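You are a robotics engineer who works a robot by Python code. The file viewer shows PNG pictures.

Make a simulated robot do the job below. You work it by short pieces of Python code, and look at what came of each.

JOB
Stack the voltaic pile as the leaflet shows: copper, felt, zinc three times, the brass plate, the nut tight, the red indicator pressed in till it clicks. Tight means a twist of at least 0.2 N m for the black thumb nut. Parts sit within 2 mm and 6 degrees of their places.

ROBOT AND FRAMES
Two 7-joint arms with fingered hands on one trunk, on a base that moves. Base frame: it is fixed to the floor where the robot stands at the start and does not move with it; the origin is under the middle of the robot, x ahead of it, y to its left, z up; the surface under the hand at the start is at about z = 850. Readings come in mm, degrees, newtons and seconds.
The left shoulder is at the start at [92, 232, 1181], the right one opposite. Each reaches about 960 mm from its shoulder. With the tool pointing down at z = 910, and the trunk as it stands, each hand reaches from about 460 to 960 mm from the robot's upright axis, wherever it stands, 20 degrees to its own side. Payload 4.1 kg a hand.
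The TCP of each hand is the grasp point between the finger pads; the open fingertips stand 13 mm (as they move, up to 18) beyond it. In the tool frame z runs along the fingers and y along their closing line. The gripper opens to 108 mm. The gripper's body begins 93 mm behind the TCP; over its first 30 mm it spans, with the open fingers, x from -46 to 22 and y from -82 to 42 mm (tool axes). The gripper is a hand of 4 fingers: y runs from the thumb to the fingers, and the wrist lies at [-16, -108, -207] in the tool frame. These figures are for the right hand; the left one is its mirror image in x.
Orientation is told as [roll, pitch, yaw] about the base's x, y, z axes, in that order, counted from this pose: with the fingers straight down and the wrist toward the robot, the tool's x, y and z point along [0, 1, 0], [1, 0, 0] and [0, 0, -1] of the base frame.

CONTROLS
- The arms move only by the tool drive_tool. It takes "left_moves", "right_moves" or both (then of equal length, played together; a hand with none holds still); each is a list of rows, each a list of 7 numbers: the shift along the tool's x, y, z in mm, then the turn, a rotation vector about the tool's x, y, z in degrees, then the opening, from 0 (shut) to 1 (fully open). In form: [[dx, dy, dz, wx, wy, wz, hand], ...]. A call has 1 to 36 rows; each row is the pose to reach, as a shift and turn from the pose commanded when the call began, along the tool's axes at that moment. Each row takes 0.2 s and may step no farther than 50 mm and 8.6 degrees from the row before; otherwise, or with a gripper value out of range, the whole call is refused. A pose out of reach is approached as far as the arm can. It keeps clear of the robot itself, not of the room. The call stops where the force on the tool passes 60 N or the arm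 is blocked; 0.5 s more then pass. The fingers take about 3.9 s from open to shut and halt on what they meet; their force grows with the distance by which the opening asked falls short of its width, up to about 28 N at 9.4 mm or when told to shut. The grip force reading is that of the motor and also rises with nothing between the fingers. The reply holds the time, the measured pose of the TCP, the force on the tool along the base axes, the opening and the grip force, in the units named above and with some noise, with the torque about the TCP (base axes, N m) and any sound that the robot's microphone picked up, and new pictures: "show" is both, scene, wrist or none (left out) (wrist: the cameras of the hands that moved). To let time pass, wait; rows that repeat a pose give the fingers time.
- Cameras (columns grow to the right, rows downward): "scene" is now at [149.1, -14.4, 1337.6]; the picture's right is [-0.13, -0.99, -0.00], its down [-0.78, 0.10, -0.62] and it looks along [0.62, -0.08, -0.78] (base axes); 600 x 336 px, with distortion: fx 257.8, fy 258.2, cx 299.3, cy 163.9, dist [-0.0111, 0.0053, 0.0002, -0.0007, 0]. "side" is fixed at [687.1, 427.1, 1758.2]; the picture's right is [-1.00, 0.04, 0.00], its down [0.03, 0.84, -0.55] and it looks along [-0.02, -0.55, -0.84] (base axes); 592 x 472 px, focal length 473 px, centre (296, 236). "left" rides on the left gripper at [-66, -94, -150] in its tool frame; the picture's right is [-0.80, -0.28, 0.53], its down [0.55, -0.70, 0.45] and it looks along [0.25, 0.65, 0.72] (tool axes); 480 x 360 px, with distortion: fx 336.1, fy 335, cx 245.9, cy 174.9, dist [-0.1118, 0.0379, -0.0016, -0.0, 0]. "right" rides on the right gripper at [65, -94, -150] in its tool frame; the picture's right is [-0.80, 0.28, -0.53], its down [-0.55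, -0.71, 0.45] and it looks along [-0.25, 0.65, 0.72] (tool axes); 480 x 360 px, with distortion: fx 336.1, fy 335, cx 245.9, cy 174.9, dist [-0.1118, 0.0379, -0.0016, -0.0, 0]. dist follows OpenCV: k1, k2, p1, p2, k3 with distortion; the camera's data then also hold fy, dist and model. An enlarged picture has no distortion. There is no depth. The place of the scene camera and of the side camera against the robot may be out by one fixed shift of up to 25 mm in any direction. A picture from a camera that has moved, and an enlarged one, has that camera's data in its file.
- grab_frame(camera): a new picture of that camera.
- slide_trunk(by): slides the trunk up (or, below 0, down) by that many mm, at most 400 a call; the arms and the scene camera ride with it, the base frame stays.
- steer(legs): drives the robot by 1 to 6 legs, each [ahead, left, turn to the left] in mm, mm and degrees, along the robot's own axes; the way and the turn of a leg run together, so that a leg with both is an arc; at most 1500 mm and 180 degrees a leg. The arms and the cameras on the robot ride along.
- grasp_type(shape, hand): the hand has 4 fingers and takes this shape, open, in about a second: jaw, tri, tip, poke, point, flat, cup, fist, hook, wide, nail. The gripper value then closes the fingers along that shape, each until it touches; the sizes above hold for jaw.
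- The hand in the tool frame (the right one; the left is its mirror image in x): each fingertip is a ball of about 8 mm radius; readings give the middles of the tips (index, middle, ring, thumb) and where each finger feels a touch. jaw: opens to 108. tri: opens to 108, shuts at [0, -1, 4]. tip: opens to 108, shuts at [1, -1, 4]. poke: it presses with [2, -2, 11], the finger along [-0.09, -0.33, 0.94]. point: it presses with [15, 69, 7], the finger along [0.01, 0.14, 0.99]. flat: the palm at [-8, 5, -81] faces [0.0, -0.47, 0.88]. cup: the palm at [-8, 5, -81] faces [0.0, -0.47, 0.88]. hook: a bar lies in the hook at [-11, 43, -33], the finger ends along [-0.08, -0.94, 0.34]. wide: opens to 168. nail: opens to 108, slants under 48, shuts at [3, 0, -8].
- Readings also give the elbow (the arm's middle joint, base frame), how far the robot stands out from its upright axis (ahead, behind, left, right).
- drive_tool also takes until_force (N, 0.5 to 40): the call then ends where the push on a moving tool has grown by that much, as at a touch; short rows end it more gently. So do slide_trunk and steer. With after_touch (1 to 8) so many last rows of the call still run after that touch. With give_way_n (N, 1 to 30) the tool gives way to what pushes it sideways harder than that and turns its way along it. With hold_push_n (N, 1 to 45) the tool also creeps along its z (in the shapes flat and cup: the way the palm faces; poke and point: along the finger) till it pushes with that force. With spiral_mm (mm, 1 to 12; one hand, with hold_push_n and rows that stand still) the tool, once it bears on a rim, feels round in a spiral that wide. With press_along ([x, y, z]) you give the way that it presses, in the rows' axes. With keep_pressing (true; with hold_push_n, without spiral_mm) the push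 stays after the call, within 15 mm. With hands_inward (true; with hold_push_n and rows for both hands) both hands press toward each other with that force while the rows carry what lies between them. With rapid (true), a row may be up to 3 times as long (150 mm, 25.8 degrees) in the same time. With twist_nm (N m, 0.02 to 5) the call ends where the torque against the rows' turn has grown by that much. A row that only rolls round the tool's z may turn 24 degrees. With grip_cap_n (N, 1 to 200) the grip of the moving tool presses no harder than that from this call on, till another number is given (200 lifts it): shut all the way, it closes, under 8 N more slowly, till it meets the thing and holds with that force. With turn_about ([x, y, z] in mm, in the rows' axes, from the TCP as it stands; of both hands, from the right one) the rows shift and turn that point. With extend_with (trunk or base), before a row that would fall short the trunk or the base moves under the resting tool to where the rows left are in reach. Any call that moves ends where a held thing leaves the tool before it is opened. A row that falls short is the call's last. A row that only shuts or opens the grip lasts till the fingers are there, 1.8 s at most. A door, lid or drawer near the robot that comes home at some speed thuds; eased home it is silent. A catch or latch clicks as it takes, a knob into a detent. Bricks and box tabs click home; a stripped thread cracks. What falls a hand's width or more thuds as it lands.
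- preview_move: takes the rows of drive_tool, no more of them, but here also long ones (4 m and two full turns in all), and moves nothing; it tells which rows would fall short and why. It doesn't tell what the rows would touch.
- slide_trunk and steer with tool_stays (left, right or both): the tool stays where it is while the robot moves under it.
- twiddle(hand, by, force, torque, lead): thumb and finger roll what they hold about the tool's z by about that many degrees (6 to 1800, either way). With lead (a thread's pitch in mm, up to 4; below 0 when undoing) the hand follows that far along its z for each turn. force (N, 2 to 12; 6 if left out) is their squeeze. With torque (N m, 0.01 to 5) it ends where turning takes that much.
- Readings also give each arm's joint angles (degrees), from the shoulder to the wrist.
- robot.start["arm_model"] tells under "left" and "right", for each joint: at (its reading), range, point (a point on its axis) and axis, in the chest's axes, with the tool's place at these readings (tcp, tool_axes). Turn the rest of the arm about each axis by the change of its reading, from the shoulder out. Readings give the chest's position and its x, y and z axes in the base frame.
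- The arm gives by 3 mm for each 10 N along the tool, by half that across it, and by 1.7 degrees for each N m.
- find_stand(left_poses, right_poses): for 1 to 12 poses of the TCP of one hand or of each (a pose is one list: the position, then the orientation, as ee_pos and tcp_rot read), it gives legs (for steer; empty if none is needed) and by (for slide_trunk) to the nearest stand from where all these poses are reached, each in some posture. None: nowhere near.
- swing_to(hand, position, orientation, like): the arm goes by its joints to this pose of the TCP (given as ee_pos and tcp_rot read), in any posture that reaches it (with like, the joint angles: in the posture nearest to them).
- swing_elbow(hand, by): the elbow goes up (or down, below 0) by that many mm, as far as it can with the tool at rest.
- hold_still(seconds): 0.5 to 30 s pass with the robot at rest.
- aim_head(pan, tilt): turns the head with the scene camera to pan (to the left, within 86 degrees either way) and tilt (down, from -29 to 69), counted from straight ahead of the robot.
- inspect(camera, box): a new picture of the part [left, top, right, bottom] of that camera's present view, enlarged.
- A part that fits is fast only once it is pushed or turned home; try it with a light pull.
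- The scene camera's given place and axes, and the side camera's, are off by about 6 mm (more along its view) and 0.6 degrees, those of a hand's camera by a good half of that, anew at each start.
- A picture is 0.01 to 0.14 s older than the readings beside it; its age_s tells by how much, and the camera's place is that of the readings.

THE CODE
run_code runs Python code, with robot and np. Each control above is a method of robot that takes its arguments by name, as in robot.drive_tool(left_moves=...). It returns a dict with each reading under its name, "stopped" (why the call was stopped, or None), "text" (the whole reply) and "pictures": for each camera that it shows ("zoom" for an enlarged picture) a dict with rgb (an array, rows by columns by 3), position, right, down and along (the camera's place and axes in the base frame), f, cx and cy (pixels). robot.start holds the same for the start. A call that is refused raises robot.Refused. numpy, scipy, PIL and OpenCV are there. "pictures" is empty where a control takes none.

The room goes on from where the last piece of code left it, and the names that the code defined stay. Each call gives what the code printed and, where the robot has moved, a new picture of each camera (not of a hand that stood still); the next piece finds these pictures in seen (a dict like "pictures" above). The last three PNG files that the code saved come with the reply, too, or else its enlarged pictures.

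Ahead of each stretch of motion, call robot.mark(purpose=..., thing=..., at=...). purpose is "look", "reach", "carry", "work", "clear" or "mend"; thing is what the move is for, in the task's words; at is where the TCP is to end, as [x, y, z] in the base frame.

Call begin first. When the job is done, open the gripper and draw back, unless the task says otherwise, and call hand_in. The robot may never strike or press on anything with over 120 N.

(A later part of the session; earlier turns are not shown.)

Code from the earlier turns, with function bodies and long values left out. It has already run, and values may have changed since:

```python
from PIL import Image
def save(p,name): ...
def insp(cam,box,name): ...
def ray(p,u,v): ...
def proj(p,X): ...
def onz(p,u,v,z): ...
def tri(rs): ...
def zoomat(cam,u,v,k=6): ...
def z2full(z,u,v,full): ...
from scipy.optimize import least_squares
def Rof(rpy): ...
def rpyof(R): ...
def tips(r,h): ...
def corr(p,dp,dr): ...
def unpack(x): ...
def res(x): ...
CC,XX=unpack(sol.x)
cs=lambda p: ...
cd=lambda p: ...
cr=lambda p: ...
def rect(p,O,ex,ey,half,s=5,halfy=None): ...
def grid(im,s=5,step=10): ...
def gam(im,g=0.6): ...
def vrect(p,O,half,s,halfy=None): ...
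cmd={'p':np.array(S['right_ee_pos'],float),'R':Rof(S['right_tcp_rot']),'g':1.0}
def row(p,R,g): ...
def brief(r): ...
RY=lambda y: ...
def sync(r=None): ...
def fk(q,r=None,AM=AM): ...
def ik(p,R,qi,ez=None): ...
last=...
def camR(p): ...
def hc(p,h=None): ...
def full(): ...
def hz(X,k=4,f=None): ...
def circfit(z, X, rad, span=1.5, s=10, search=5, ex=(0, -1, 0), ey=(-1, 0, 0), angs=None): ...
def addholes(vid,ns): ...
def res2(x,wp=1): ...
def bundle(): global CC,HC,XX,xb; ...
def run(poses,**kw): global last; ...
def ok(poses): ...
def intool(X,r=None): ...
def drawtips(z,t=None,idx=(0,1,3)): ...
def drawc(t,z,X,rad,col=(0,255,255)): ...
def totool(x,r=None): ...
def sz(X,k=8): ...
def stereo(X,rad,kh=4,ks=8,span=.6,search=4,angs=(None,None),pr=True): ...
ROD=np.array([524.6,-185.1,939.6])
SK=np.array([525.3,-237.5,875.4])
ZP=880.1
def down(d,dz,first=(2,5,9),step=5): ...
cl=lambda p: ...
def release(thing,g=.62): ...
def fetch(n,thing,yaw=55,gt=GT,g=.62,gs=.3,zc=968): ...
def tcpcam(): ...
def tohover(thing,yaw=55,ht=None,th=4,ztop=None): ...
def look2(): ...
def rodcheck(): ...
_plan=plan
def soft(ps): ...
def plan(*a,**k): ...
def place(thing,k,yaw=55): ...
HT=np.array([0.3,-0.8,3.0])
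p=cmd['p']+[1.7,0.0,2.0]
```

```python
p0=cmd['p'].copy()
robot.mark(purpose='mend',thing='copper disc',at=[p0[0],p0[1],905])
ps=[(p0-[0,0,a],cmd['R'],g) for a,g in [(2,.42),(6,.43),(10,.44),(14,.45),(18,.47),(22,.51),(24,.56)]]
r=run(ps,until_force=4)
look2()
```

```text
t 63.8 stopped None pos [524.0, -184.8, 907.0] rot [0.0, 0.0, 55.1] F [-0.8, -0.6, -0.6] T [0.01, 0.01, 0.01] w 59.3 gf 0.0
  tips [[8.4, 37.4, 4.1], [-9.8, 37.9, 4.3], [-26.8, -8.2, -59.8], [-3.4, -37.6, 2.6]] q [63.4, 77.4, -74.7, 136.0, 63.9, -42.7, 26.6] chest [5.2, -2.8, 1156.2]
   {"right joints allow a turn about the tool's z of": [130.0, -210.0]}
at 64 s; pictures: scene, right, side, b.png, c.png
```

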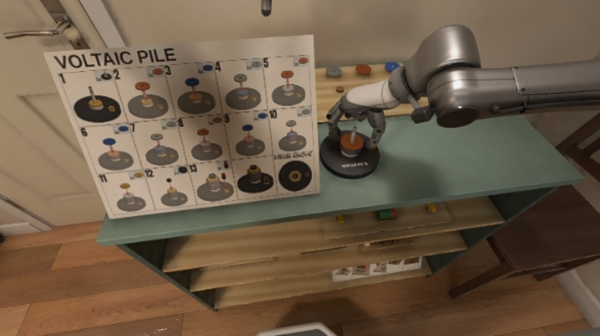

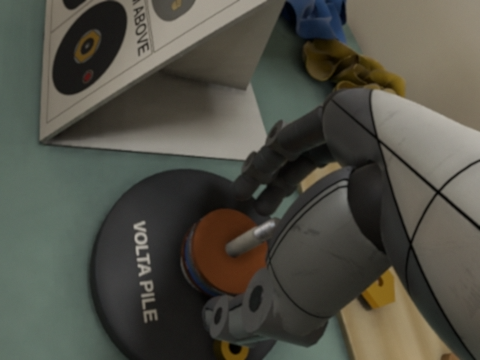

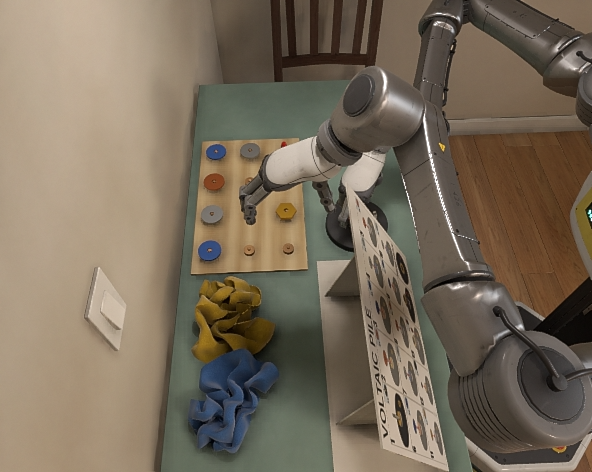

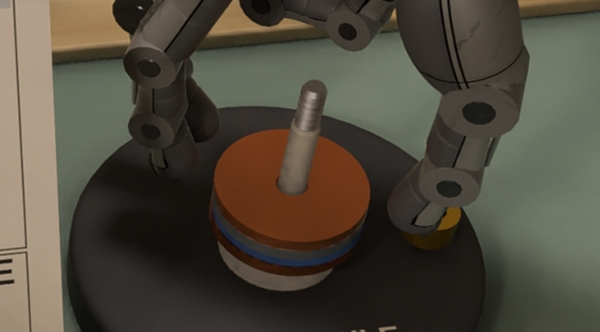

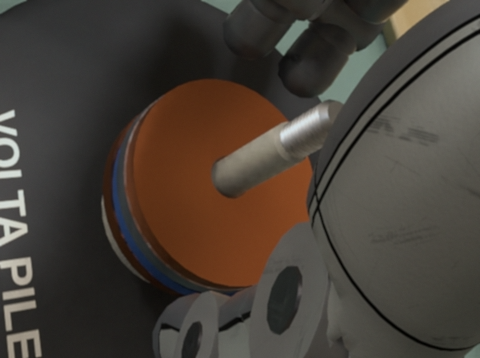

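```python
D,t,_=stereo(np.r_[ROD[:2],ZP+16],25,2.5,7,search=2)
GT=np.array([-0.8,0,4.2])
def fetch(n,thing,yaw=55,gt=None,g=.62,gs=.3,zc=968,cap=10,bias=(1.0,-.8,0)):
    gt=GT if gt is None else gt
    R=RY(yaw);gp=XX[n]+np.array(bias)-R@gt
    robot.mark(purpose='reach',thing=thing,at=list(gp))
    a=np.r_[cmd['p'][:2],zc]
    ps=plan([a,np.r_[gp[:2],935],gp],R,g,blend=[18,40],acc=9,rfrac=(.25,.8),gfrac=(0,.3))
    if not ok(ps): return False
    r=run(ps)
    if r['stopped'] or 'out of reach' in r['text'] or np.linalg.norm(r['right_ft_force'])>3 or 'right_touch' in r: return False
    z=hc(hz(XX[n],4));X,rad,e,t=circfit(z,XX[n],5.15,span=.6);d=X-(tcpcam()+R@gt);print('hole',X-XX[n],'grasp err',d,rad,e)
    if np.linalg.norm(d)>4: return False
    if np.linalg.norm(d)>1.5: ps=[(gp+d*.6,R,g-.05),(gp+d*.6,R,gs)]
    else: ps=[(gp,R,gs)]
    r=run(ps,grip_cap_n=cap)
    return sum(x is not None for x in r.get('right_touch',[]))>=3
print(fetch('B3','felt disc',yaw=40))
rodcheck()
save(sz(ROD-[0,0,40],7),'a.png');save(hz(totool(HT),2.5),'c.png')
```

```text
X [ 523.82 -184.37  897.67] hand-scene [1.48 0.31] r 24.91 25.03 e 0.021 0.021
t 68.1 stopped None pos [851.7, -118.7, 875.4] rot [0.2, -0.1, 40.4] F [0.1, 0.1, 0.5] T [-0.03, -0.01, -0.02] w 64.7 gf 0.0
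  tips [[10.0, 40.6, 4.0], [-8.9, 41.2, 4.2], [-26.8, -8.2, -59.8], [-3.6, -40.9, 3.6]] q [76.8, 34.0, -72.5, 59.0, 86.1, -46.5, -1.4] chest [6.7, -1.3, 1158.3]
   {"right joints allow a turn about the tool's z of": [100.0, -20.0]}
hole [-0.11 -1.46  0.  ] grasp err [-0.78 -2.63 -1.49] 5.199554124124323 0.002482846274346695
t 69.7 stopped None pos [851.5, -119.7, 873.9] rot [0.2, -0.1, 39.9] F [-0.1, 0.1, -0.1] T [-0.03, -0.01, 0.01] w 43.0 gf 10.2
  tips [[9.5, 28.2, 4.3], [-9.3, 30.4, 4.6], [-27.1, -7.3, -64.7], [-3.1, -29.2, 3.0]] q [76.7, 34.1, -72.6, 59.2, 85.7, -46.4, -0.6] chest [6.7, -1.3, 1158.3]
   {'right_touch': [[5.9, 23.7, 4.0], [-10.1, 23.8, 4.6], None, [-2.7, -22.9, 3.1]], "right joints allow a turn about the tool's z of": [100.0, -20.0]}
True
rod by scene [-0.29 -0.1   0.  ] 3.0 socket [-0.1  -0.14  0.  ] 4.5
at 70 s; pictures: scene, right, side, a.png, c.png
```

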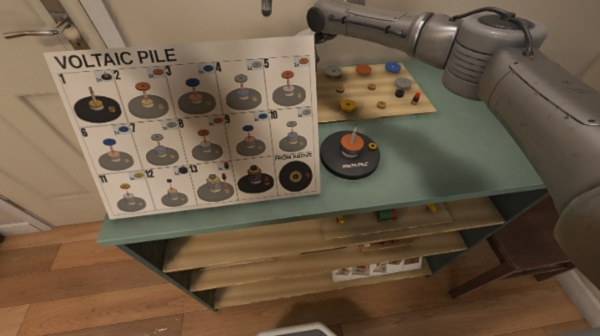

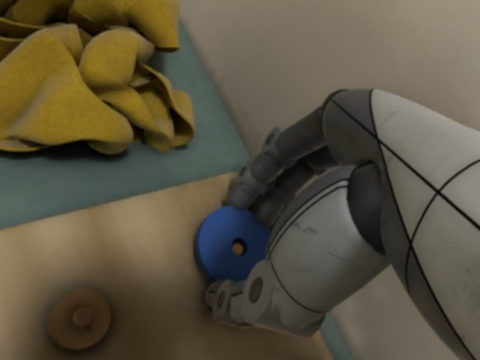

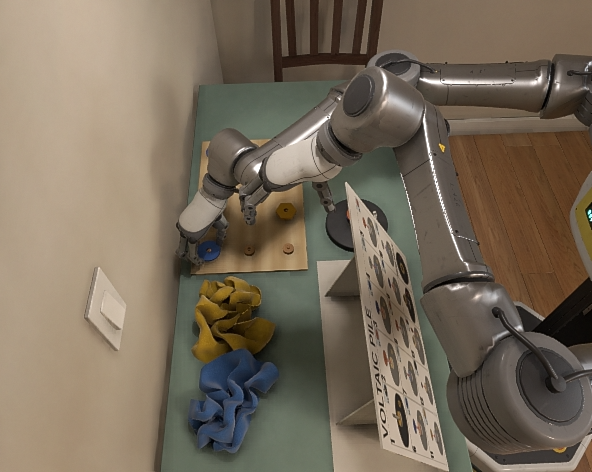

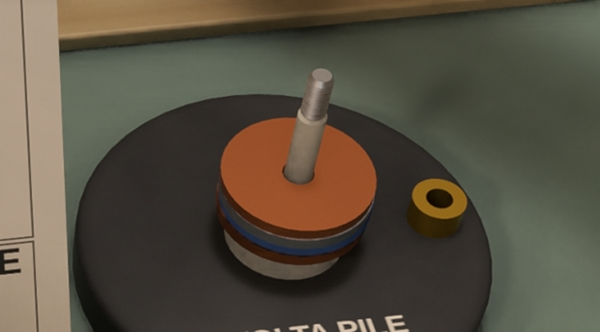

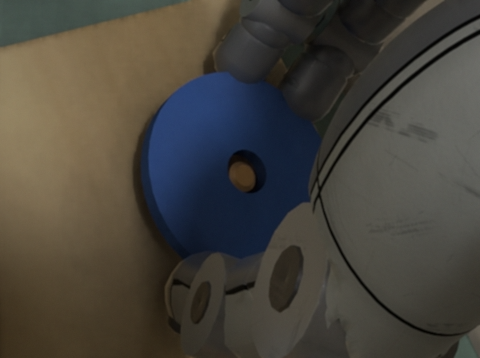

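```python
def holepos(ht,rad=5.2,search=3,sz_=.5,kh=4,ks=8):
    R=Rof(last['right_tcp_rot']);T=tcpcam();X=T+R@ht
    zh=hc(hz(X,kh));zs=cs(sz(X,ks));zhs=hc(hz(SK,5));zss=cs(sz(SK,12))
    a,ra,ea,ta=circfit(zh,X,rad,span=.6,search=search);b,rb,eb,tb=circfit(zs,X,rad,span=.6,search=search)
    c,rc,ec,tc=circfit(zhs,SK,4.48,span=.5,search=2.5);d,rd,ed,td=circfit(zss,SK,4.48,span=.5,search=1.5)
    ua,ub,uc,ud=proj(zh,a)[0],proj(zs,b)[0],proj(zhs,c)[0],proj(zss,d)[0]
    okc=abs(rc-4.48)<.15 and ec<.05; okd=abs(rd-4.5)<.15 and ed<.05
    def rs(z,P,u): return (proj(z,P)[0]-u)*((P-z['position'])@z['along'])/z['f']/.1
    def f(x):
        D,e,es=x[:3],x[3:6],x[6:9]
        return np.r_[rs(zh,D-e,ua),rs(zs,D-es,ub),okc*rs(zhs,SK-e,uc)/2,okd*rs(zss,SK-es,ud),e/.6,es/.2,(T+e-np.array(last['right_ee_pos']))/.8,(D[2]-e[2]-X[2])/sz_]
    so=least_squares(f,np.r_[X,np.zeros(6)]);D=so.x[:3];T=T+so.x[3:6]
    print('hole-rod',D-ROD,'in tool',R.T@(D-T),'e',so.x[3:6],'cost',round(so.cost,1),'r',round(ra,2),round(rb,2),okc,okd,'lag',cmd['p']-T)
    Image.fromarray(np.hstack([ta,tb,tc,td])).save('a.png')
    return D,T,so.cost
HT=np.array([-1.0,0,4.5])
def tohover(thing,yaw=55,ht=None,th=4,ztop=None,gap=3.5):
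    ht=HT if ht is None else ht
    R=RY(yaw);tp=ROD+[0.5,0,th+gap]-R@ht
    robot.mark(purpose='carry',thing=thing,at=[tp[0],tp[1],ztop+ht[2]])
    ps=plan([np.r_[cmd['p'][:2],935],np.r_[tp[:2],tp[2]+22],tp],R,blend=[40,19],acc=9,rfrac=(.2,.8))
    if not ok(ps): return False
    r=run(ps)
    return not(r['stopped'] or 'out of reach' in r['text'])
ht=np.array([-2,0,4.5])
if tohover('felt disc',ht=ht,ztop=ZP+20.5): D,T,c=holepos(ht)
look2()
```

```text
t 73.8 stopped None pos [523.5, -182.8, 953.2] rot [0.1, -0.2, 54.9] F [0.3, 0.0, -0.1] T [0.0, 0.01, 0.05] w 42.5 gf 9.9
  tips [[9.5, 28.2, 4.3], [-9.7, 29.3, 3.4], [-26.9, -5.0, -70.7], [-1.7, -29.9, 3.2]] q [68.7, 79.6, -71.9, 137.6, 72.2, -45.4, 25.6] chest [5.6, -1.7, 1155.4]
   {'right_touch': [[6.2, 24.7, 4.1], [-9.6, 24.3, 3.7], None, [-3.8, -23.9, 4.2]], "right joints allow a turn about the tool's z of": [130.0, -210.0]}
hole-rod [0.14 2.   8.16] in tool [-2.05 -0.5   4.62] e [-0.85 -0.37 -0.33] cost 3.5 r 5.19 5.26 True True lag [ 0.12 -2.43 -0.79]
at 74 s; pictures: scene, right, side, a.png, b.png, c.png
```

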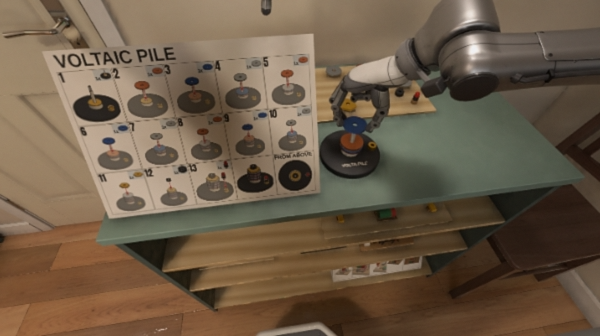

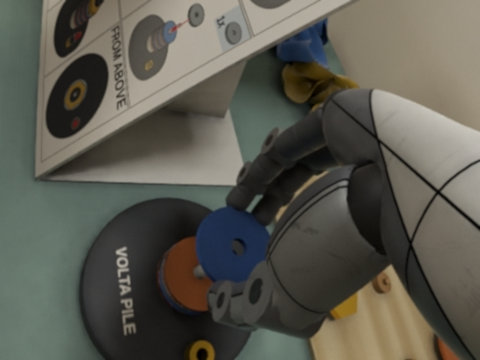

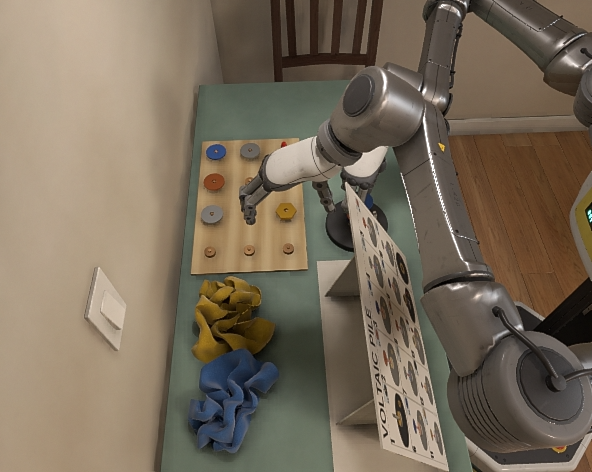

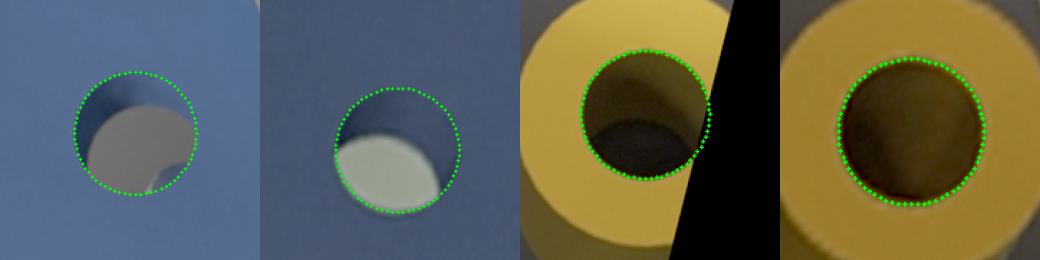

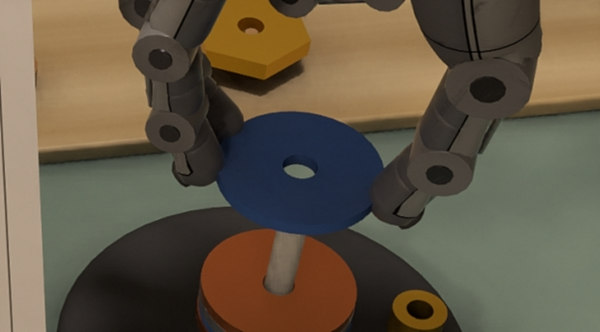

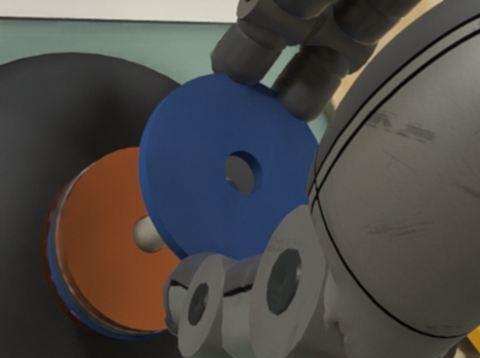

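```python
def nudge(D,T,dz,w=.5):
    lag=cmd['p']-T;d=ROD-(D-T)+w*lag-cmd['p']
    return run([(cmd['p']+[d[0],d[1],-dz*.5],cmd['R'],cmd['g']),(cmd['p']+[d[0],d[1],-dz],cmd['R'],cmd['g'])])
nudge(D,T,2.5);D,T,c=holepos(ht)
```

```text
t 74.7 stopped None pos [523.0, -182.4, 950.4] rot [0.1, -0.2, 54.9] F [0.2, 0.7, 0.9] T [-0.01, 0.01, 0.0] w 42.8 gf 9.8
  tips [[9.5, 28.2, 4.3], [-9.7, 29.3, 3.4], [-26.9, -5.0, -70.7], [-1.7, -29.9, 3.2]] q [68.5, 79.7, -72.0, 137.5, 72.1, -45.2, 25.4] chest [5.6, -1.7, 1155.4]
   {'right_touch': [[5.8, 23.4, 3.6], [-8.7, 24.3, 4.4], None, [-3.1, -23.8, 2.1]], "right joints allow a turn about the tool's z of": [130.0, -210.0]}
hole-rod [-0.15  0.78  6.39] in tool [-1.84 -0.83  4.56] e [-1.17 -0.76 -0.96] cost 4.7 r 5.21 5.25 True True lag [-0.15 -2.14 -1.46]
at 75 s; pictures: scene, side, a.png
```

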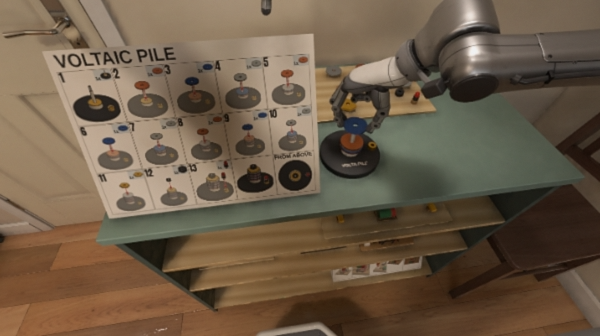

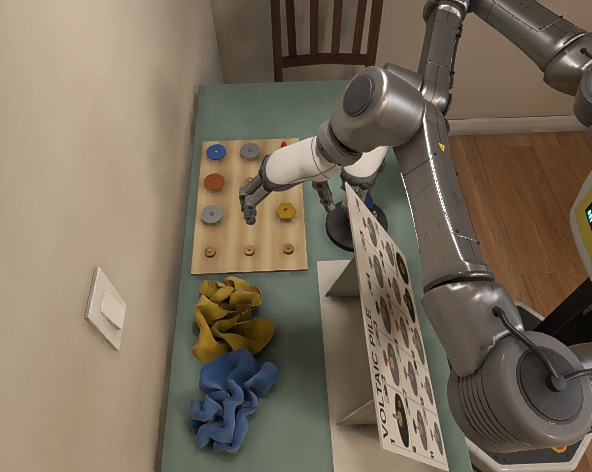

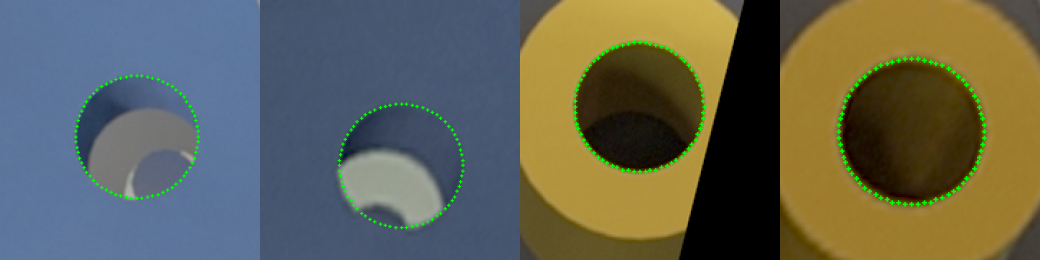

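```python
TH=4.1
def slide(D,T,ztop,w=.85,uf=3):
    zt=ztop-(D-T)[2]
    r=run(down((ROD-D)*w,D[2]-ztop+.2,first=(.7,2,4,7,11)),until_force=uf)
    print('short of seat',r['right_ee_pos'][2]-zt)
    return r['right_ee_pos'][2]-zt<2.5
print(slide(D,T,ZP+5*TH));look2()
```

```text
t 76.9 stopped stopped in row 9 (right hand): the force on the tool changed by as much as was asked; the commanded pose now lies on the row's line, as far along as the tool got pos [523.5, -183.8, 930.8] rot [0.1, -0.2, 54.9] F [1.0, 0.0, -0.4] T [-0.02, 0.0, 0.04] w 41.9 gf 10.0
  tips [[9.7, 28.2, 4.5], [-9.7, 29.3, 3.4], [-26.9, -5.0, -70.7], [-1.7, -29.9, 3.2]] q [65.8, 78.6, -72.7, 137.0, 68.3, -44.3, 26.0] chest [5.5, -1.7, 1155.4]
   {'right_touch': [[6.6, 22.4, 4.0], [-8.8, 23.5, 4.0], None, [-2.3, -24.4, 2.9]], "right joints allow a turn about the tool's z of": [130.0, -210.0], 'stopped in row 9 (right hand)': "the force on the tool changed by as much as was asked; the commanded pose now lies on the row's line, as far along as the tool got"}
short of seat 25.635665441055494
False
at 77 s; pictures: scene, right, side, b.png, c.png
```

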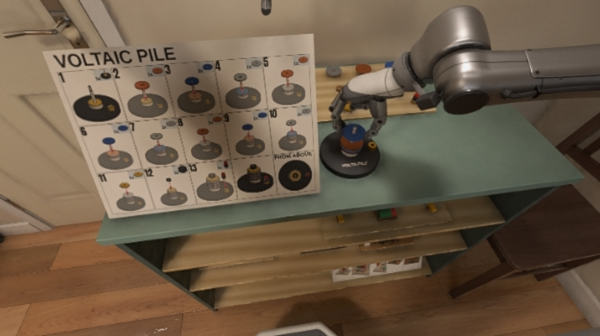

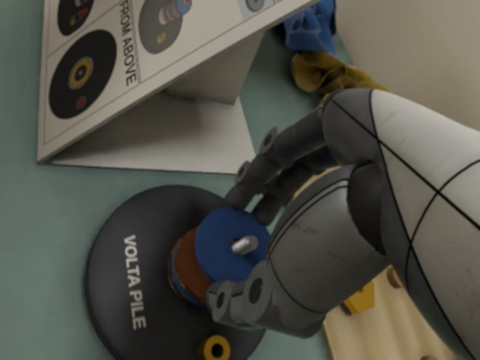

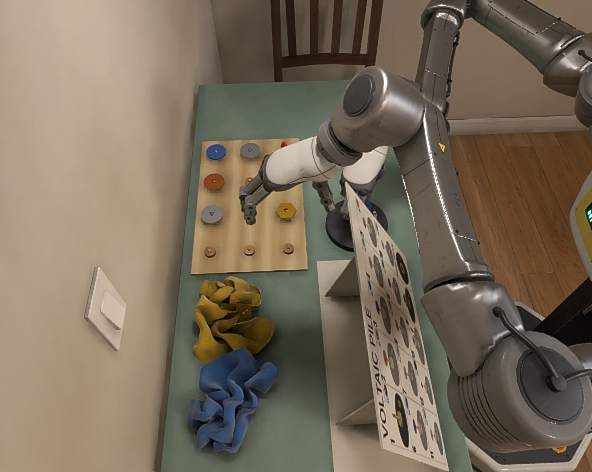

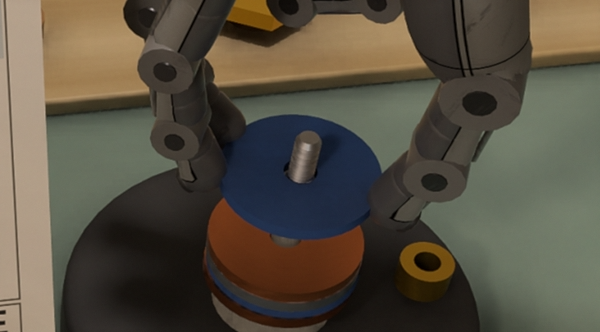

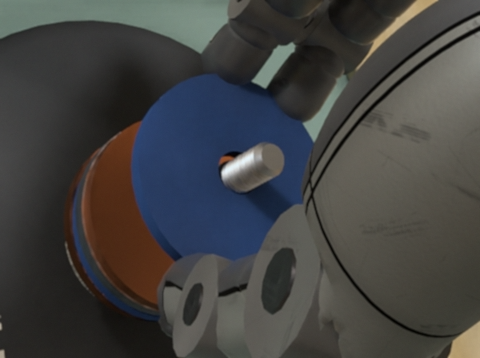

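```python
X=np.r_[ROD[:2],926.3]
zh=hc(hz(X,5));zs=cs(sz(X+[0,0,4],12))
a,*_=circfit(zh,ROD,3,span=.4,search=3);b,*_=circfit(zs,ROD,3,span=.4,search=3);print(a-ROD,b-ROD)
zh=corr(zh,ROD-a,[0,0,0]);zs=corr(zs,ROD-b,[0,0,0])
Image.fromarray(np.hstack([grid(gam(rect(z,X,[0,-1,0],[-1,0,0],10,25)),25,1) for z in(zh,zs)])).save('a.png')
zh2=corr(hc(hz(X,2.5)),ROD-a,[0,0,0]);zs2=corr(cs(sz(X,7)),ROD-b,[0,0,0])
Image.fromarray(np.hstack([grid(gam(rect(z,X,[0,-1,0],[-1,0,0],32,8)),8,5) for z in(zh2,zs2)])).save('b.png')
```

```text
[0.18 0.49 0.  ] [-0.31 -0.09  0.  ]
at 77 s; pictures: a.png, b.png
```

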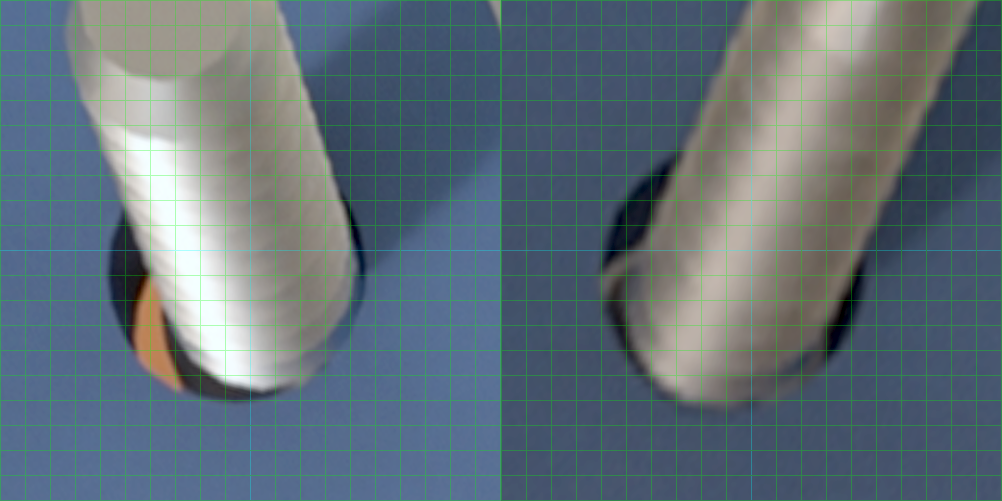

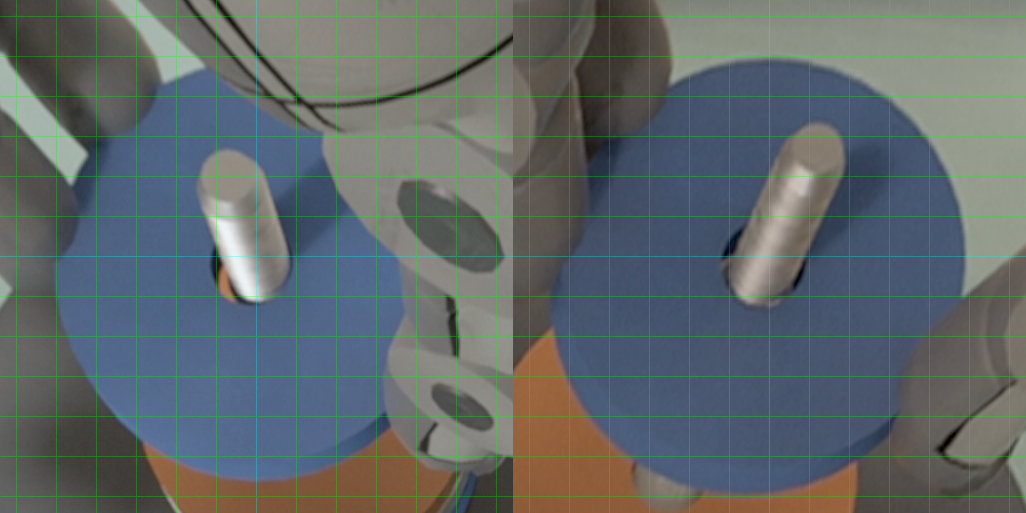

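```python
r=run(down([.8,-.7],926.1-(ZP+5*TH)+.2,first=(0,1,3,6,10)),until_force=5);look2()
```

```text
t 80.0 stopped None pos [525.8, -183.7, 904.3] rot [0.1, -0.2, 54.9] F [-1.5, 0.5, 1.7] T [0.01, 0.01, 0.01] w 41.9 gf 9.9
  tips [[9.3, 27.9, 4.1], [-9.7, 29.3, 3.4], [-26.9, -5.0, -70.7], [-1.7, -29.9, 3.2]] q [62.6, 77.0, -73.6, 135.7, 64.2, -43.1, 26.3] chest [4.6, -1.5, 1155.8]
   {'right_touch': [[6.9, 23.0, 3.6], [-8.7, 23.6, 4.8], None, [-2.7, -23.6, 3.5]], "right joints allow a turn about the tool's z of": [130.0, -210.0]}
at 80 s; pictures: scene, right, side, b.png, c.png
```

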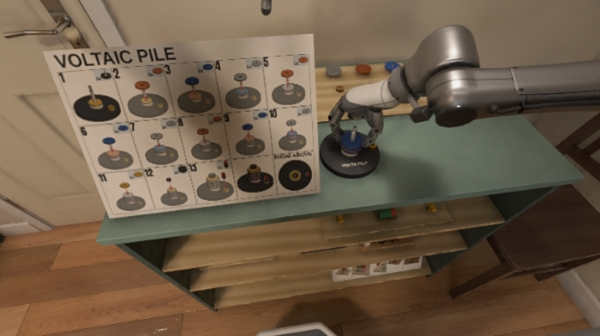

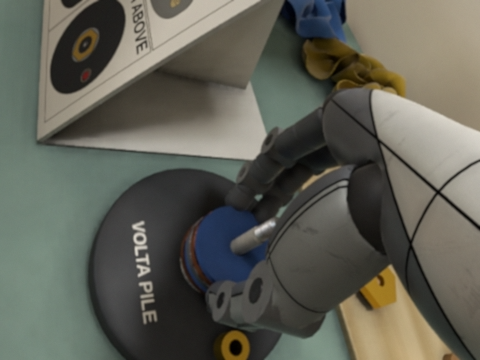

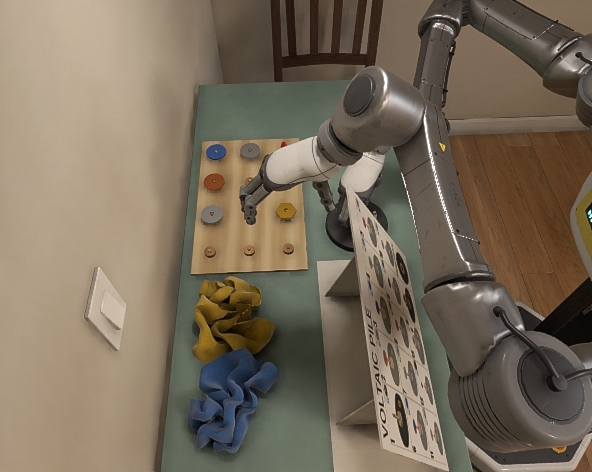

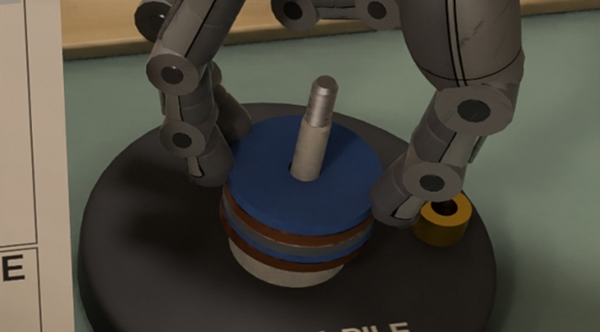

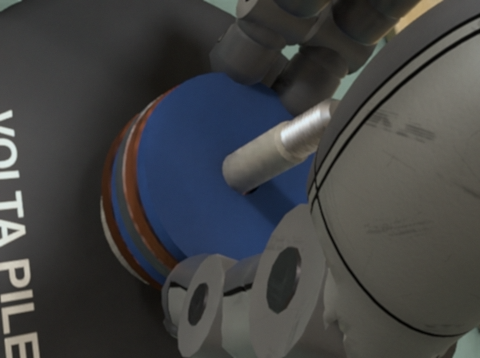

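```python
def heldat(z=4.5):
    # hole of the held disc in the tool frame, from the hand camera alone
    R=Rof(last['right_tcp_rot']);T=tcpcam();X=T+R@np.array([-1,0,z])
    a,ra,e,t=circfit(hc(hz(X,4)),X,5.2,span=.6,search=4);h=R.T@(a-T);print('held at',h,round(ra,2));return h
def place(thing,k):
    ztop=ZP+TH*k;ht=heldat()
    if not tohover(thing,ht=ht,ztop=ztop): return False
    D,T,c=holepos(ht)
    if c>25: return False
    if np.linalg.norm((D-ROD)[:2])>1.6:
        nudge(D,T,max(D[2]-ROD[2]-5.7,0),w=.8);D,T,c=holepos(ht)
        if c>25: return False
    return slide(D,T,ztop,uf=4)
release('felt disc')
if fetch('Z2','zinc disc'):
    rodcheck()
    print(place('zinc disc',6))
look2()
```

```text
t 81.5 stopped None pos [525.9, -183.9, 905.0] rot [0.1, -0.2, 54.9] F [-0.4, 0.2, 0.6] T [0.02, -0.04, -0.03] w 67.4 gf 0.1
  tips [[9.6, 40.7, 4.2], [-9.5, 40.6, 4.3], [-27.3, -6.8, -60.2], [-4.3, -41.4, 3.2]] q [62.6, 77.0, -73.6, 135.6, 64.1, -43.1, 26.3] chest [5.0, -1.0, 1156.1]
   {'left_mean force': [-0.04, 0.17, -0.05], 'right_mean force': [-1.23, 0.23, 0.5], "right joints allow a turn about the tool's z of": [130.0, -210.0]}
t 86.6 stopped None pos [767.9, -411.5, 875.3] rot [-0.1, 0.1, 55.0] F [0.2, 0.0, -0.6] T [-0.03, -0.02, -0.02] w 67.4 gf 0.0
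  tips [[9.6, 40.7, 4.2], [-9.5, 40.6, 4.3], [-27.4, -7.9, -59.7], [-4.3, -41.4, 3.2]] q [66.6, 59.2, -62.2, 59.1, 113.6, -60.7, -50.8] chest [5.4, -3.0, 1155.5]
   {"right joints allow a turn about the tool's z of": [170.0, -10.0]}
hole [ 1.14 -0.05  0.  ] grasp err [ 0.01 -0.31 -1.37] 5.192846707304168 0.016733567635551783
t 88.1 stopped None pos [768.0, -411.1, 875.7] rot [-0.2, 0.0, 55.1] F [0.5, 0.8, 2.2] T [-0.06, 0.02, -0.01] w 40.2 gf 10.3
  tips [[9.1, 27.1, 3.6], [-10.8, 27.0, 3.3], [-27.1, -7.1, -64.9], [-2.9, -30.3, 3.4]] q [66.7, 59.1, -62.2, 59.0, 113.7, -60.8, -50.8] chest [5.3, -2.8, 1155.5]
   {'left_mean force': [-0.11, -0.09, -0.17], 'right_mean force': [0.17, -0.01, 0.14], 'right_touch': [[8.0, 21.4, 4.8], [-8.5, 22.6, 5.0], None, [-1.1, -24.2, 4.9]], "right joints allow a turn about the tool's z of": [170.0, -10.0]}
rod by scene [-0.4  0.   0. ] 3.0 socket [-0.17 -0.06  0.  ] 4.5
held at [ 0.22 -1.97  4.5 ] 5.16
t 91.3 stopped stopped in row 14 (right hand): the held thing left the tool; the commanded pose is now the measured one pos [534.0, -189.1, 971.2] rot [-0.3, 0.0, 55.0] F [-0.3, -0.5, -0.6] T [0.0, 0.01, 0.0] w 30.9 gf 0.0
  tips [[10.4, 22.9, 4.3], [-9.9, 24.2, 4.5], [-26.9, -8.8, -59.3], [-1.7, -25.8, 3.5]] q [72.0, 80.7, -72.1, 135.9, 77.4, -45.6, 22.2] chest [5.7, -2.3, 1155.8]
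   {"right joints allow a turn about the tool's z of": [130.0, -200.0], 'stopped in row 14 (right hand)': 'the held thing left the tool; the commanded pose is now the measured one'}
False
at 91 s; pictures: scene, right, side, b.png, c.png
```

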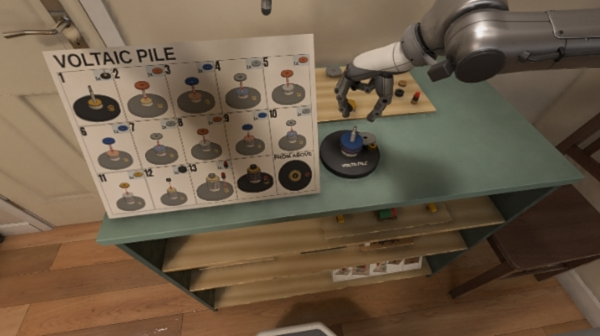

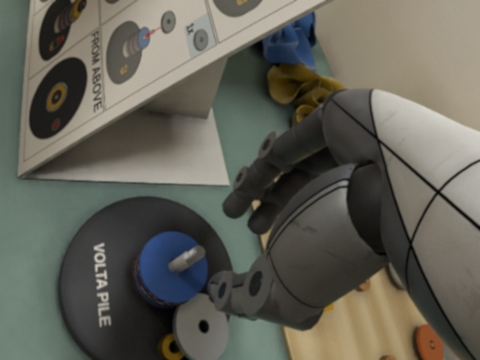

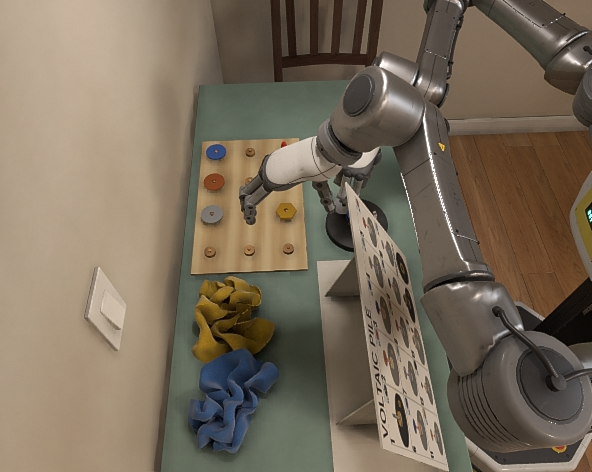

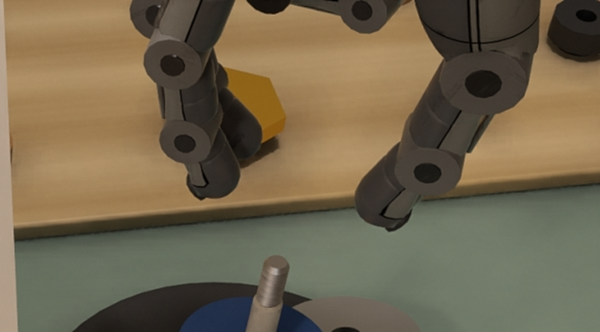

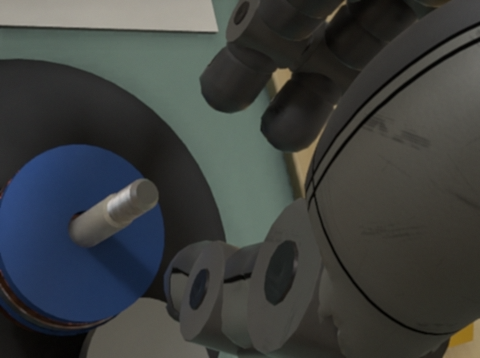

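```python
print(last['text'][-600:])
X=np.array([556,-222,876.])
zs=sz(X,9);zh=hz(X,3);save(zs,'a.png');save(zh,'b.png')
zd=zoomat('side',355,205,7);save(zd,'c.png')
```

```text
-9.9, 24.2, 4.5], [-26.9, -8.8, -59.3], [-1.7, -25.8, 3.5]]
right_joint angles: [72.0, 80.7, -72.1, 135.9, 77.4, -45.6, 22.2]
right_elbow: [282.1, -565.9, 1214.4]
right joints allow a turn about the tool's z of: [130.0, -200.0]
trunk travel left (down, up): [-662.0, 278.0]
robot x, y, heading: [0.4, 0.6, -0.4]
stands out: [756.0, 289.0, 363.0, 638.0]
chest position: [5.7, -2.3, 1155.8]
chest axes: [[1.0, 0.0, -0.0042], [0.0, 1.0, 0.0013], [0.0042, -0.0013, 1.0]]
head pan, tilt: [-7.3, 51.2]
stopped in row 14 (right hand): the held thing left the tool; the commanded pose is now the measured one
at 91 s; pictures: a.png, b.png, c.png
```

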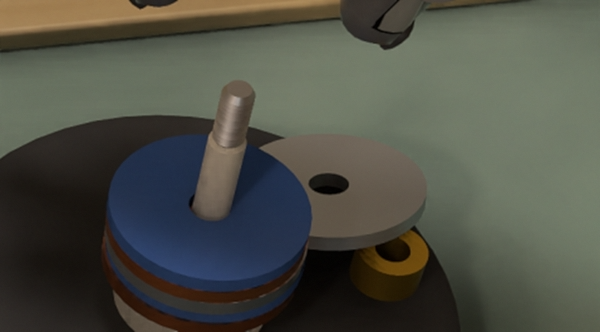

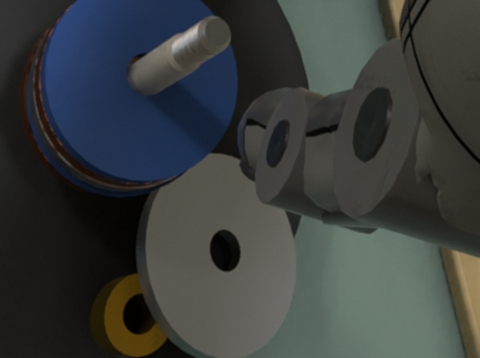

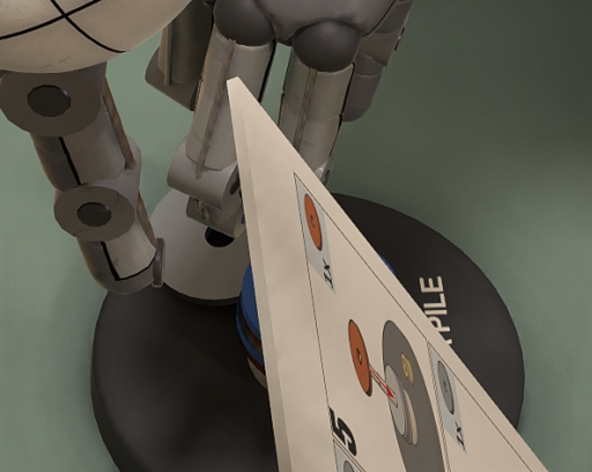

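```python
rodcheck()
a,*_=circfit(hc(hz(ROD,6)),ROD,3,span=.4,search=3);print(a-ROD)
ZH=corr(hc(zh),ROD-a,[0,0,0]);ZS=corr(cs(zs),[.3,.05,0],[0,0,0]);ZD=cd(zd)
pts=[(ZS,[(262,146),(290,137),(330,134),(370,140),(405,158),(426,185),(418,212),(385,231),(345,238),(315,237)],25),
     (ZH,[(215,153),(185,170),(155,200),(144,245),(155,300),(185,342),(250,350),(282,315),(296,265),(290,222)],25),
     (ZS,[(309,184),(349,184),(329,173),(329,195)],5.2),(ZH,[(210,250),(241,251),(225,229),(226,272)],5.2)]
def nrm(x): return np.array([x[3],x[4],1])/np.linalg.norm([x[3],x[4],1])
def f(x):
    n=nrm(x);r=[]
    for z,uv,rad in pts:
        for u,v in uv:
            o,d=ray(z,u,v);P=o+d*((x[:3]-o)@n)/(d@n);r.append(np.linalg.norm(P-x[:3])-rad)
    return r
so=least_squares(f,[556,-222,876,.1,.1],loss='soft_l1',f_scale=.2);FC=so.x[:3];FN=nrm(so.x)
print(FC,FN,'tilt',np.degrees(np.arccos(FN[2])),'az',np.degrees(np.arctan2(FN[1],FN[0])),np.array(so.fun))
print('from rod',FC-ROD,'from socket',FC-SK)
e1=np.cross(FN,[1,0,0]);e1/=-np.linalg.norm(e1);e2=np.cross(e1,FN)
Image.fromarray(np.hstack([grid(gam(rect(z,FC,e1,e2,32,6)),6,5) for z in(ZH,ZS,ZD)])).save('a.png')
# height of the base's top from the lettering
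zt1=cs(sz([488,-185,866],10));zt2=corr(hc(hz([488,-185,866],3)),ROD-a,[0,0,0])
best=[]
for zz in np.arange(860,870,.5):
    A_=rect(zt1,[486,-185,zz],[0,-1,0],[-1,0,0],30,5,7).mean(2);B_=rect(zt2,[486,-185,zz],[0,-1,0],[-1,0,0],30,5,7).mean(2)
    best.append((np.corrcoef(A_.ravel(),B_.ravel())[0,1],zz))
print(max(best))
```

```text
rod by scene [-0.33 -0.1   0.  ] 3.0 socket [-0.19 -0.18  0.  ] 4.48
[-0.32 -0.08  0.  ]
[ 550.09 -227.8   875.84] [0.22 0.04 0.97] tilt 13.222520506279812 az 10.965121083950105 [-0.24 -0.23 -0.06  0.25 -0.34  0.06  0.17 -0.04  0.01  0.14  0.05 -1.74 -0.1   0.41  0.04 -0.15 -0.76 -0.97  0.02  0.15 -0.12  0.09  0.26 -0.07
 -0.18  0.15  0.14 -0.02]
from rod [ 25.49 -42.7  -63.76] from socket [24.79  9.7   0.44]
(np.float64(0.9680803278052862), np.float64(866.5))
at 91 s; pictures: a.png
```

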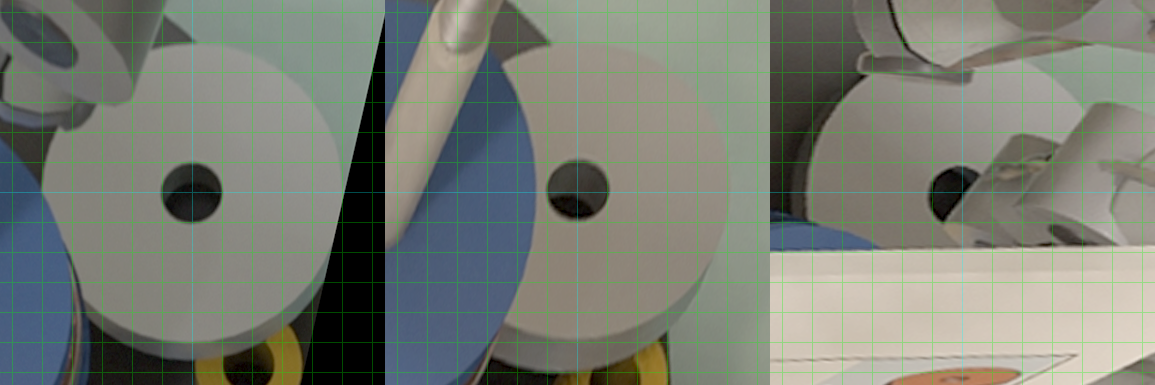

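```python
yaw=24;u=np.array([np.cos(np.radians(yaw)),np.sin(np.radians(yaw)),0])
R=RY(yaw)
# fingers (tool y 43) 5 mm outside of their contact (30.2 from the disc's middle)
tp=np.r_[FC[:2],0]+u*(35.2-43)+[0,0,881.0]
robot.mark(purpose='mend',thing='zinc disc',at=list(tp))
ps=plan([np.r_[tp[:2],965],np.r_[tp[:2],892]],R,.66,blend=22,vmax=20,acc=6,rfrac=(0,.65),gfrac=(0,.65));print(len(ps))
if ok(ps): run(ps)
def ov(k=8):
    X=totool([0,5,4]);z=corr(cs(sz(X,k)),[.3,.05,1.7],[0,0,0]);Image.fromarray(drawtips(z)).save('b.png')
    z=corr(hc(hz(X,2)),[0,0,1.7],[0,0,0]);Image.fromarray(drawtips(z)).save('c.png')
ov(7);print(tips(last,'right')-FC)
```

```text
11
t 94.5 stopped None pos [545.0, -233.3, 889.4] rot [0.0, 0.0, 24.1] F [-0.7, 0.4, -0.8] T [-0.01, -0.02, 0.01] w 72.5 gf 0.1
  tips [[9.6, 42.9, 5.0], [-9.3, 43.4, 4.5], [-26.9, -8.8, -59.3], [-4.4, -43.6, 2.9]] q [56.5, 78.6, -74.2, 137.1, 40.0, -54.0, 63.6] chest [4.5, -0.8, 1154.7]
   {"right joints allow a turn about the tool's z of": [100.0, -230.0]}
[[ 30.15  20.78   8.56]
 [ 38.32   3.73   9.06]
 [ -2.14 -33.65  72.86]
 [-43.1  -27.32  10.66]]
at 95 s; pictures: scene, right, side, b.png, c.png
```

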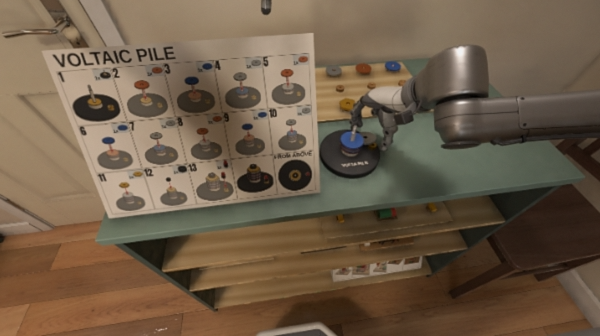

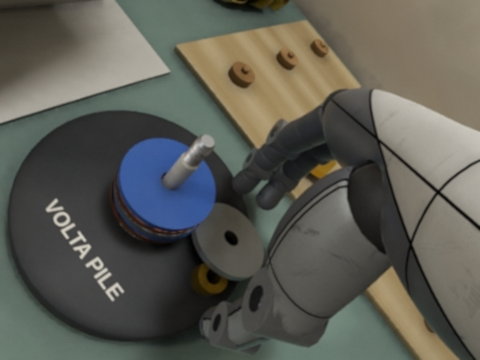

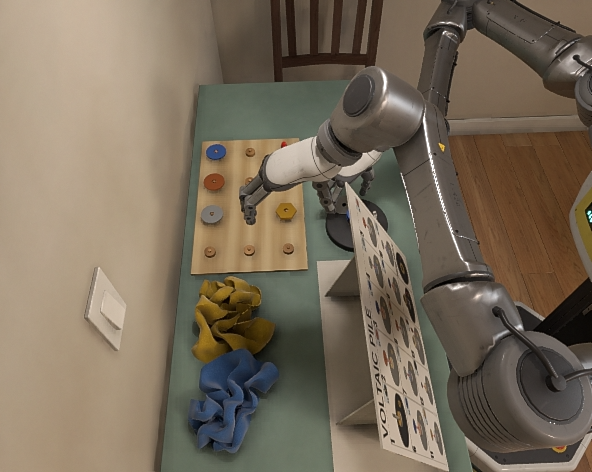

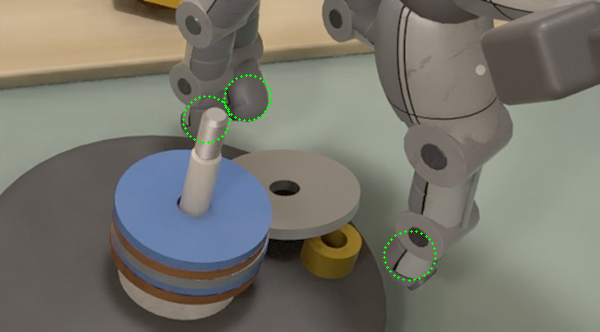

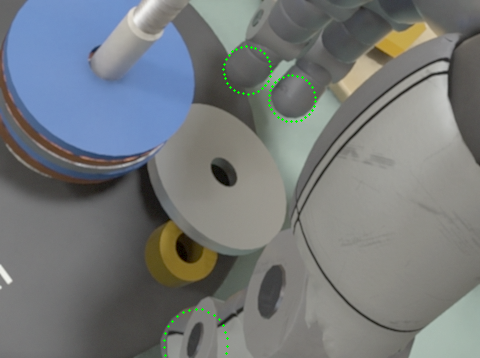

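```python
print(cmd['p'],tcpcam())
r=run(down([-.5,1.0],11.5,first=(2,4,6,8,9,10),step=1),until_force=2.5);print(cmd['p'],tcpcam());ov(7);print(tips(last,'right')-FC)
```

```text
[ 542.97 -230.97  892.  ] [ 543.72 -231.73  890.8 ]
t 97.0 stopped stopped in row 8 (right hand): the force on the tool changed by as much as was asked; the commanded pose now lies on the row's line, as far along as the tool got pos [543.7, -231.6, 880.0] rot [0.1, -0.1, 24.1] F [0.6, -0.5, -0.2] T [0.02, -0.03, -0.04] w 71.6 gf 0.0
  tips [[8.7, 43.8, 3.5], [-9.3, 43.4, 4.5], [-26.9, -8.8, -59.3], [-4.4, -43.6, 2.9]] q [55.3, 77.7, -74.3, 136.5, 38.3, -53.8, 64.0] chest [4.5, -0.9, 1154.7]
   {"right joints allow a turn about the tool's z of": [100.0, -230.0], 'stopped in row 8 (right hand)': "the force on the tool changed by as much as was asked; the commanded pose now lies on the row's line, as far along as the tool got"}
[ 543.7 -231.6  880. ] [ 544.35 -228.78  879.95]
[[ 30.04  22.03   0.75]
 [ 37.03   5.44  -0.28]
 [ -3.49 -32.09  63.4 ]
 [-44.39 -25.61   1.18]]
at 97 s; pictures: scene, right, side, b.png, c.png
```

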